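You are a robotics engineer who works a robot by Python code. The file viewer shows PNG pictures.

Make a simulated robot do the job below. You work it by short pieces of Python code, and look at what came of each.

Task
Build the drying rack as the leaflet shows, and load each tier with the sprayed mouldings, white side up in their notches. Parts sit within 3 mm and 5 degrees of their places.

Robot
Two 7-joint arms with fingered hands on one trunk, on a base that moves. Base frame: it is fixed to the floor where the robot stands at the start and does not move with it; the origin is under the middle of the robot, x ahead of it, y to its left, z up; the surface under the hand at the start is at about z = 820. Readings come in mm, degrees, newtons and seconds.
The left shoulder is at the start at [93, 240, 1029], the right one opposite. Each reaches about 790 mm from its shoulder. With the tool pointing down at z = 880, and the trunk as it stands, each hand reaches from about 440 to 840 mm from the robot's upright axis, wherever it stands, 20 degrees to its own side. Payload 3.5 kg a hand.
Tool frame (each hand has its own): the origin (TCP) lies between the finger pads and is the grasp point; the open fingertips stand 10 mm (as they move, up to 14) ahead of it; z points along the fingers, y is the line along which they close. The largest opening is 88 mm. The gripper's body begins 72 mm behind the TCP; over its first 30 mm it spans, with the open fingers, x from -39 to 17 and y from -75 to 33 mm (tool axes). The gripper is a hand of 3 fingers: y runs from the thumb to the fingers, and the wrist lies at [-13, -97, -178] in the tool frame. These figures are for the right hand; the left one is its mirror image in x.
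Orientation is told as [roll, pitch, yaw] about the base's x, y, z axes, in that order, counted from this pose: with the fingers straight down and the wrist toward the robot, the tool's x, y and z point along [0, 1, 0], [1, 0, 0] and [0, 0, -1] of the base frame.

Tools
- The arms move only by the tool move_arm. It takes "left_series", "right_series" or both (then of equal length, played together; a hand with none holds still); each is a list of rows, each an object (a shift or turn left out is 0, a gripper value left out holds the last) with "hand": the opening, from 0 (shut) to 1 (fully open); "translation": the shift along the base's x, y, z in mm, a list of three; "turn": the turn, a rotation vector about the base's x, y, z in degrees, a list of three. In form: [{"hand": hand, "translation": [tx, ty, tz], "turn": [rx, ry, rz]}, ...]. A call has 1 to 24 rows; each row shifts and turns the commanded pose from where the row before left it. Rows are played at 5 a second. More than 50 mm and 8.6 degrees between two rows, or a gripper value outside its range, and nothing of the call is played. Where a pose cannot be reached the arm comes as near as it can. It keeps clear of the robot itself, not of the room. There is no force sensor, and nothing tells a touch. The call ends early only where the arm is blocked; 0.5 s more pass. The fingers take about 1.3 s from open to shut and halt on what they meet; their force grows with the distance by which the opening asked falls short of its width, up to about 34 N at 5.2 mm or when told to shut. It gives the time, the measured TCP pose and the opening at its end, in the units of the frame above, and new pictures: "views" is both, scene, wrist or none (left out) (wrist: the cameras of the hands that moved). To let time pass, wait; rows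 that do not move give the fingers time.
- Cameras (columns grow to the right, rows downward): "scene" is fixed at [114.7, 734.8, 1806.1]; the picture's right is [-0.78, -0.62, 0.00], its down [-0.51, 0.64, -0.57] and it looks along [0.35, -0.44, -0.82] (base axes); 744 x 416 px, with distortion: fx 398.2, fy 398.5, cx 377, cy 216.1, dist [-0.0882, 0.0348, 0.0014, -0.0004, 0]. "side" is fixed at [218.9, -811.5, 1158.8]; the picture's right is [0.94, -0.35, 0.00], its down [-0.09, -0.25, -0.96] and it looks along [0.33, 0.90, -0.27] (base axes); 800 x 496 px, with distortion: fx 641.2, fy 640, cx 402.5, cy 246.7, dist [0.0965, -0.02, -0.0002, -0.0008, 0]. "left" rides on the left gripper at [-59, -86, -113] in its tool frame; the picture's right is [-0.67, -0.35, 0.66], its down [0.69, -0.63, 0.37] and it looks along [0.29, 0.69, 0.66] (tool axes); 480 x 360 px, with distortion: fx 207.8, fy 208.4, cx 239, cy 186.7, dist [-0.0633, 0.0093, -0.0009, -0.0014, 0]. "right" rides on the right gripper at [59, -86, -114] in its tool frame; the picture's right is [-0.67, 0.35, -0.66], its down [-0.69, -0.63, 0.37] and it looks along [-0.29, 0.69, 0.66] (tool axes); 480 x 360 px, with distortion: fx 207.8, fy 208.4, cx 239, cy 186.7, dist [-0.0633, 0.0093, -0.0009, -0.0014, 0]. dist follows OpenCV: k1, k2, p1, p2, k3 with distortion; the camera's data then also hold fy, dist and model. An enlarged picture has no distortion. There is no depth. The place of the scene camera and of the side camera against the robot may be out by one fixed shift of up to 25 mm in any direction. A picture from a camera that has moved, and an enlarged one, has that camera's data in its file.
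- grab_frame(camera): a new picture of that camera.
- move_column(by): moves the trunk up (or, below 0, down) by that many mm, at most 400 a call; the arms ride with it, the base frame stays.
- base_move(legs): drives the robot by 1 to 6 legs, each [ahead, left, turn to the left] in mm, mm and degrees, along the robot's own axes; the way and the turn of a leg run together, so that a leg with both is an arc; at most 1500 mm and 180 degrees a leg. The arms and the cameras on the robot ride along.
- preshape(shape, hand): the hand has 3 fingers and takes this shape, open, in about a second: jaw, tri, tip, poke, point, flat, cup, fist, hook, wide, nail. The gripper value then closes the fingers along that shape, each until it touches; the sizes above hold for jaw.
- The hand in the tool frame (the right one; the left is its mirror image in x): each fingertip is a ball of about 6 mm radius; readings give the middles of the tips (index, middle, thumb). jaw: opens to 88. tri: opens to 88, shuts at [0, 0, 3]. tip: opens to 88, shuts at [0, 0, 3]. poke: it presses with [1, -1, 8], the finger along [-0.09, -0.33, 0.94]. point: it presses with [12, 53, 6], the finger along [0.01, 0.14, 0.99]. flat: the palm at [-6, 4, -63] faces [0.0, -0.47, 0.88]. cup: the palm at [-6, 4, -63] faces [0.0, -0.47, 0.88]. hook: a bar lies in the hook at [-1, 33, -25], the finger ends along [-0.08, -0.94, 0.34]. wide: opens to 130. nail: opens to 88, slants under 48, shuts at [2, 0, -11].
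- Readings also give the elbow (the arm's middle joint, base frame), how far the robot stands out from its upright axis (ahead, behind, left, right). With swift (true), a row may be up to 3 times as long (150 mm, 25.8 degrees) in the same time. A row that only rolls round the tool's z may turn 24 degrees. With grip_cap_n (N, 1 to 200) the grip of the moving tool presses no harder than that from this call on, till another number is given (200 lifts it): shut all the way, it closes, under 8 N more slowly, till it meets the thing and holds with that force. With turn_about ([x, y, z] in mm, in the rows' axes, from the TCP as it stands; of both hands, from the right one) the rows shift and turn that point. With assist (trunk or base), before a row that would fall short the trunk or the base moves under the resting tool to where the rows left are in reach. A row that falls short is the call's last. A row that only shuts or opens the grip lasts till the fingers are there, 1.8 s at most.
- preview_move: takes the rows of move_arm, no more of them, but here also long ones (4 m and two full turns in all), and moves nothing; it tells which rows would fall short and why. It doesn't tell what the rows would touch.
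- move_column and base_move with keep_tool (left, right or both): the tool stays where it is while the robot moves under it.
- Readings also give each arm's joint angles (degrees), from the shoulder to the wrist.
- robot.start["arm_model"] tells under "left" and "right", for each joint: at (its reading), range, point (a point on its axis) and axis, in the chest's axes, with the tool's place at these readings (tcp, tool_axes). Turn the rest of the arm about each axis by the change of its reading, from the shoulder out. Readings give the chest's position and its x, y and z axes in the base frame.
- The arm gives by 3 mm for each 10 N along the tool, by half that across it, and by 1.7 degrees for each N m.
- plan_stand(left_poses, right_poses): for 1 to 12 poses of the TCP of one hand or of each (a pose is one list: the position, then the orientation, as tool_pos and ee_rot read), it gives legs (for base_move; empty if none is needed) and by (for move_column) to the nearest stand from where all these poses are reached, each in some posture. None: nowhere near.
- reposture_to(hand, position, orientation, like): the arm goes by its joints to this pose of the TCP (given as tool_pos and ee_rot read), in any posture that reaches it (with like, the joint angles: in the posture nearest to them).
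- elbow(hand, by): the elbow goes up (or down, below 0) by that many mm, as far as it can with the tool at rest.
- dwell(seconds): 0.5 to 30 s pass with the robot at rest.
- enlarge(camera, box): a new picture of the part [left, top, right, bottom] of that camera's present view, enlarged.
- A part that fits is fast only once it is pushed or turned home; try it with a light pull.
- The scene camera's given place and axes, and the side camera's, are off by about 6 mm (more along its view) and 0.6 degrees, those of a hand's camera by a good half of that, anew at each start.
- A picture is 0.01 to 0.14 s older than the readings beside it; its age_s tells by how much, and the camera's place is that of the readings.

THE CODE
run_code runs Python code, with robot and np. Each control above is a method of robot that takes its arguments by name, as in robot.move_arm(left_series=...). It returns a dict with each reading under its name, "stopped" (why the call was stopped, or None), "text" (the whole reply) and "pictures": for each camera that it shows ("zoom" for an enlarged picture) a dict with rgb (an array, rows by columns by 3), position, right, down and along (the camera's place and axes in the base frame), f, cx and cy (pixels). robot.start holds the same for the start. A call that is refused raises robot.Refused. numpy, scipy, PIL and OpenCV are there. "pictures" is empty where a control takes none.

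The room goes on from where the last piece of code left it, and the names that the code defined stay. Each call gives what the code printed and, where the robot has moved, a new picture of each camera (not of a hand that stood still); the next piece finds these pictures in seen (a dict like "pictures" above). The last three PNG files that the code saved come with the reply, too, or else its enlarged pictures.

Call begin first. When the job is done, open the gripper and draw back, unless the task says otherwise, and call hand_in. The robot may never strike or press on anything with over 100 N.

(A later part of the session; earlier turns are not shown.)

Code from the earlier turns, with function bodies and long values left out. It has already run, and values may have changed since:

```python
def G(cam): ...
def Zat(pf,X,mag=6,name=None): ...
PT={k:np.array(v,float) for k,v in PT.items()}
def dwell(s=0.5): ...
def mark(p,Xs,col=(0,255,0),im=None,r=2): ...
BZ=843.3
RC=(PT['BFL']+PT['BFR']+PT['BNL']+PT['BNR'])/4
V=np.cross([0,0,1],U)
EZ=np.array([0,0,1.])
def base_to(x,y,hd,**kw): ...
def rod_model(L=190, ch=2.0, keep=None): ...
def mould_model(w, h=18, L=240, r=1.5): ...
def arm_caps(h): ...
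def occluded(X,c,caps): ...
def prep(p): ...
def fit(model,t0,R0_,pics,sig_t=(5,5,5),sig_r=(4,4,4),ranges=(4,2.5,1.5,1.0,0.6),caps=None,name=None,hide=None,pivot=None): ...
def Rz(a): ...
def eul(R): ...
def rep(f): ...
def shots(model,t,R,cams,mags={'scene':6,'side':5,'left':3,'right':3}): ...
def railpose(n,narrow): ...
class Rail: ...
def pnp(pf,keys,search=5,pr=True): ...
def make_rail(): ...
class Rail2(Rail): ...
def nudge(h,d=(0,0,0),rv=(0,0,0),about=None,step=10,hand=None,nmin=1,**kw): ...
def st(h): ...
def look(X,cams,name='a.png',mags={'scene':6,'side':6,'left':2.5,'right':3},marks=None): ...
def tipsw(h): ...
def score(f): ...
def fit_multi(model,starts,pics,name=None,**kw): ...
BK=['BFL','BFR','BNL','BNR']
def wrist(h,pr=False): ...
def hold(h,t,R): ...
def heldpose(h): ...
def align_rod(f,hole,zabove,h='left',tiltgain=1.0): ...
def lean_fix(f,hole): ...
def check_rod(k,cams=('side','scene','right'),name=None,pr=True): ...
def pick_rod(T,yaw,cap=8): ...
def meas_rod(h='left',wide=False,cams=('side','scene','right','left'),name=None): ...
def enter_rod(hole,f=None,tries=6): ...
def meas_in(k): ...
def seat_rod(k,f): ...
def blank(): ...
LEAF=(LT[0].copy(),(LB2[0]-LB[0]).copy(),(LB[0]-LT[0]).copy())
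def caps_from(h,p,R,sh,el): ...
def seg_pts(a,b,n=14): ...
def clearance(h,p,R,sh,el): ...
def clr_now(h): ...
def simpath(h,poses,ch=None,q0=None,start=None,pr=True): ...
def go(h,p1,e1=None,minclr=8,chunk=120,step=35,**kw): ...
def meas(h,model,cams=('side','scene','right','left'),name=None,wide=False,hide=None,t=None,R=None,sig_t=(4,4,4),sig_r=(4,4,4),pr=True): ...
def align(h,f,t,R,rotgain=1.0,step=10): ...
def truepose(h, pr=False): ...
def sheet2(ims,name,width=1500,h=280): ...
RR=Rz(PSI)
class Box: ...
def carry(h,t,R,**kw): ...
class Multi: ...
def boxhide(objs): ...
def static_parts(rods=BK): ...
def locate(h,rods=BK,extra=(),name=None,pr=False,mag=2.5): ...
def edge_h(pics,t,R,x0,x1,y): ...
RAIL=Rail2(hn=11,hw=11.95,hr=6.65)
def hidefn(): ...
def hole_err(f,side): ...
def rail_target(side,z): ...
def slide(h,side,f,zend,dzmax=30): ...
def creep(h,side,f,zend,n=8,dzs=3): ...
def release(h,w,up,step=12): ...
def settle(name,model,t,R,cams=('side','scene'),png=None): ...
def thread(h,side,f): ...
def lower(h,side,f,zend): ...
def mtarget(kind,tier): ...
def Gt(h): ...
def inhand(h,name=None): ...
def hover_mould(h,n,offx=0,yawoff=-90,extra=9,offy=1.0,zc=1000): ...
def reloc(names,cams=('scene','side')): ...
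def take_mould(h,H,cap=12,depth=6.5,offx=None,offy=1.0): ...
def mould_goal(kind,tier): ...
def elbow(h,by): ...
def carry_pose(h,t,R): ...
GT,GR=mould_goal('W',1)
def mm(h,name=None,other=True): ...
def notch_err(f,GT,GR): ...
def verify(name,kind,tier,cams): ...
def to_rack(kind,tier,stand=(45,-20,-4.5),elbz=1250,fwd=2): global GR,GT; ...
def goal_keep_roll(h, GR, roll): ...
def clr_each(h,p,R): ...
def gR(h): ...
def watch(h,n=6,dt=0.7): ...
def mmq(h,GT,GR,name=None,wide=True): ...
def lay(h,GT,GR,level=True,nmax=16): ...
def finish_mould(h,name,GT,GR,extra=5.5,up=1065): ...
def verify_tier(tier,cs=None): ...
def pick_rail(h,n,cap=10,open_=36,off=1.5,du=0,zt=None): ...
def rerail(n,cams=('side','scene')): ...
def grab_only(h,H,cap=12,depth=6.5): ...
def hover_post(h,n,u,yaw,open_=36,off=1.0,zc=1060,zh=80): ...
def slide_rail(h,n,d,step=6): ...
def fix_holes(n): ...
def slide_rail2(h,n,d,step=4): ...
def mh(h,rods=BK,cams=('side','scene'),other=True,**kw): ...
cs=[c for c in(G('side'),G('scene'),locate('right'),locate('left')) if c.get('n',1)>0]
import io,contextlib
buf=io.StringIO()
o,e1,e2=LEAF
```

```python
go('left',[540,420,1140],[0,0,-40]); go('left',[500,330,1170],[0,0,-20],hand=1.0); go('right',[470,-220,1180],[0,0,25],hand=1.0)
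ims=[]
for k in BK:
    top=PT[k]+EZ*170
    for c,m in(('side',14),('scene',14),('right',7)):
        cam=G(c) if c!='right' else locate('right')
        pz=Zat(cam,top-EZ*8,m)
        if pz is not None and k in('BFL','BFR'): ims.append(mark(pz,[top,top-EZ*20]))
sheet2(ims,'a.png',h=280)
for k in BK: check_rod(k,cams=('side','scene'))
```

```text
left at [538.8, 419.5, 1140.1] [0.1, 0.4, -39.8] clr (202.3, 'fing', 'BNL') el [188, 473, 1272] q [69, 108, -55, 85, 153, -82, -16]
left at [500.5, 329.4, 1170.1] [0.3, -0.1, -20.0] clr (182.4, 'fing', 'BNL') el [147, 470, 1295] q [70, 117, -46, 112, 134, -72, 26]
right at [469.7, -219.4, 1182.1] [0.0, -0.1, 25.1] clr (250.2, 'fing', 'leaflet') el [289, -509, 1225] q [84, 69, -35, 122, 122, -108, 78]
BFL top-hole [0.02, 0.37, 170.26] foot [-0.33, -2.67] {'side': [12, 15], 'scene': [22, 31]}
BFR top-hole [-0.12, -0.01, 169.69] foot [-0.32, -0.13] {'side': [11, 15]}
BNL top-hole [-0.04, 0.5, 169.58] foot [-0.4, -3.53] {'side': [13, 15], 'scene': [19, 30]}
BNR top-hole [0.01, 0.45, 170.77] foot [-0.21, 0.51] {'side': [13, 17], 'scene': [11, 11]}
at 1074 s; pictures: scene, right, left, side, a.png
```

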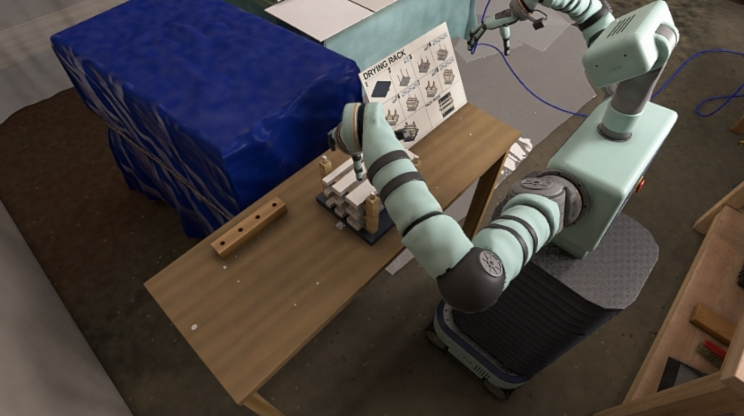

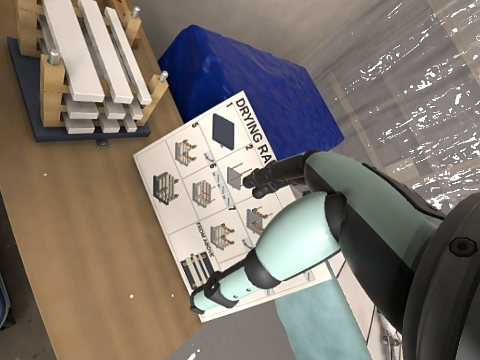

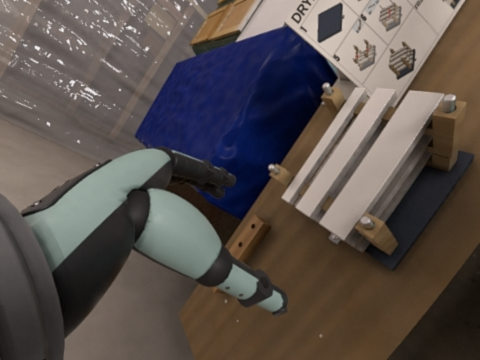

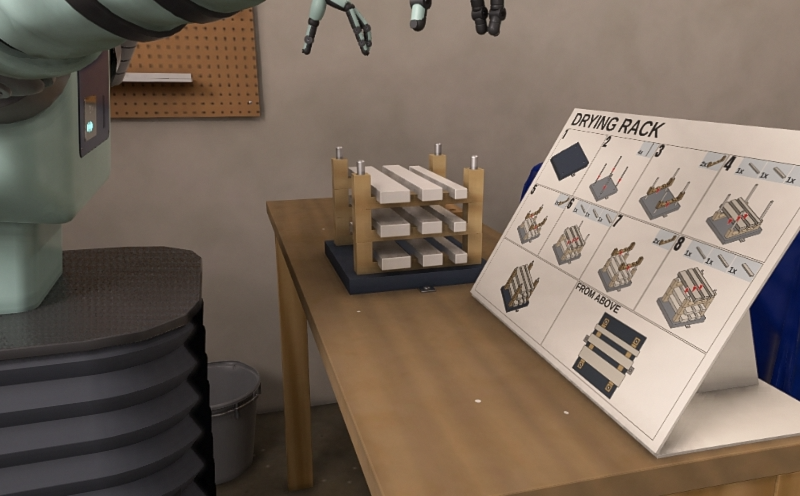

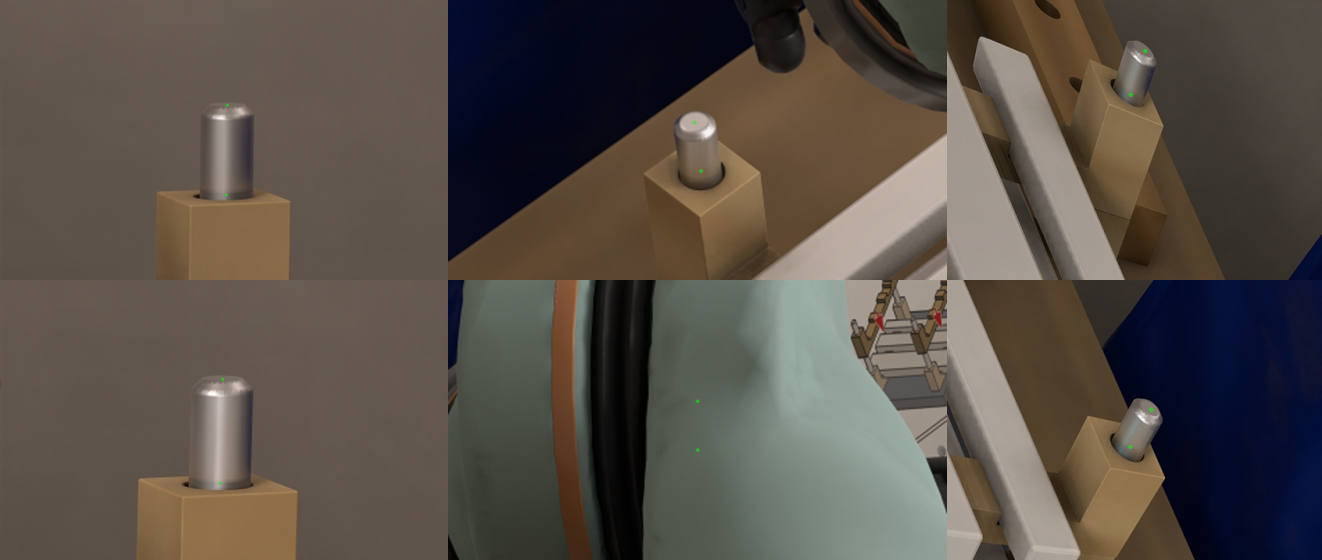

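```python
go('left',[440,430,1200],[0,0,-30]); go('right',[430,-350,1200],[0,0,15]); base_to(22,-20,-4.7); dwell(2); st('left'); st('right')
look(RC+EZ*80,['scene','side'],'a.png',mags={'scene':3.2,'side':3})
```

```text
left at [440.1, 429.8, 1199.9] [-0.2, 0.1, -29.8] clr (243.5, 'fing', 'BNL') el [83, 460, 1312] q [74, 130, -58, 99, 160, -83, -8]
right at [428.4, -353.1, 1198.0] [0.2, -0.2, 15.1] clr (282.5, 'fing', 'leaflet') el [154, -569, 1249] q [62, 98, -15, 123, 132, -98, 62]
base [25.1, -19.6, -4.1] L [405.7, 451.2, 1200.9] R [394.6, -331.6, 1201.0]
left [408.6, 447.9, 1200.5] [-0.2, 0.2, -29.8] w 86.6 tips [[-7.4, 49.6, 2.5], [6.5, 49.7, 3.2], [0.3, -49.3, 1.1]] q [75, 129, -58, 99, 160, -84, -8] el [52.7, 477.5, 1307.6]
right [397.4, -333.2, 1198.6] [0.0, -0.2, 15.0] w 80.9 tips [[7.6, 49.7, 1.6], [-6.4, 50.1, 3.1], [-0.3, -50.8, 0.9]] q [62, 98, -15, 123, 132, -98, 62] el [122.3, -550.6, 1247.2]
at 1083 s; pictures: scene, right, left, side, a.png
```

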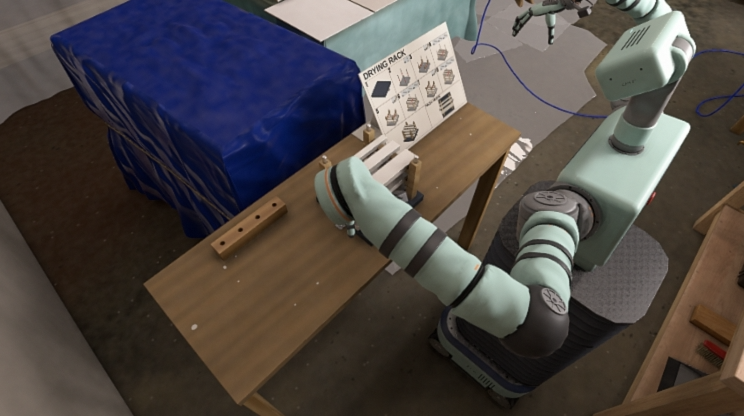

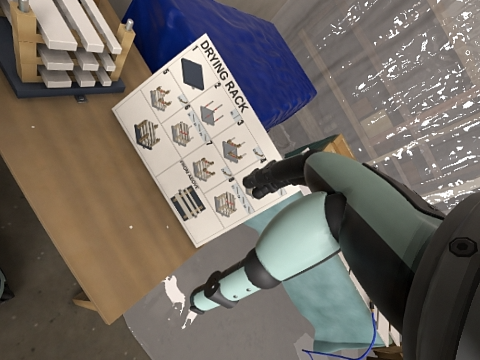

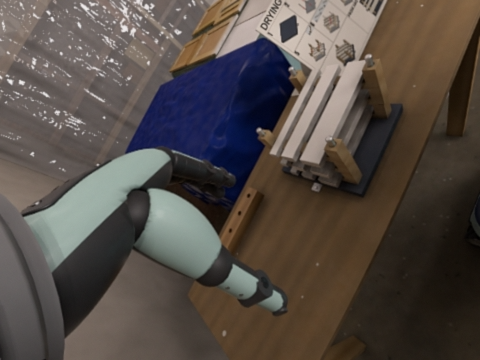

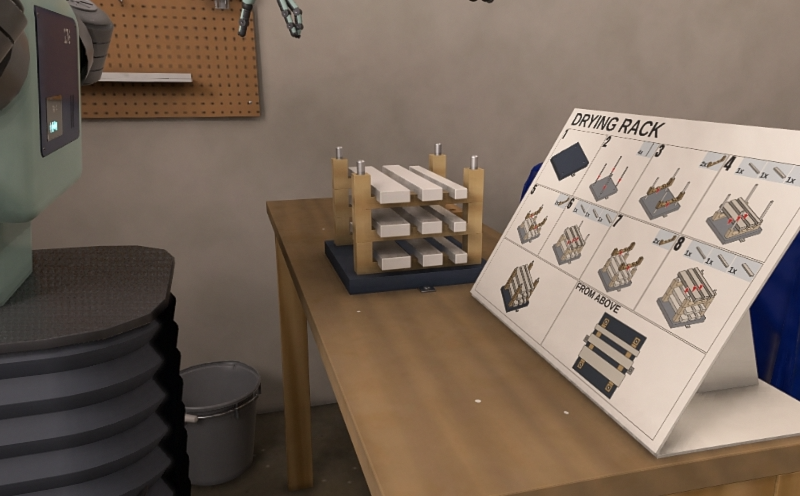

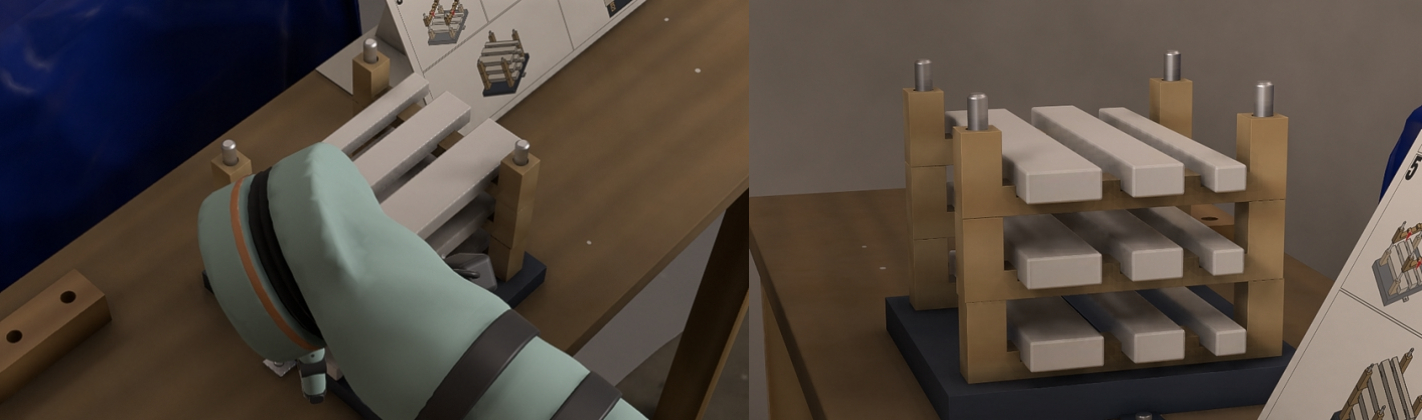

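Request:
hand_in()

```text
Handed in.
```

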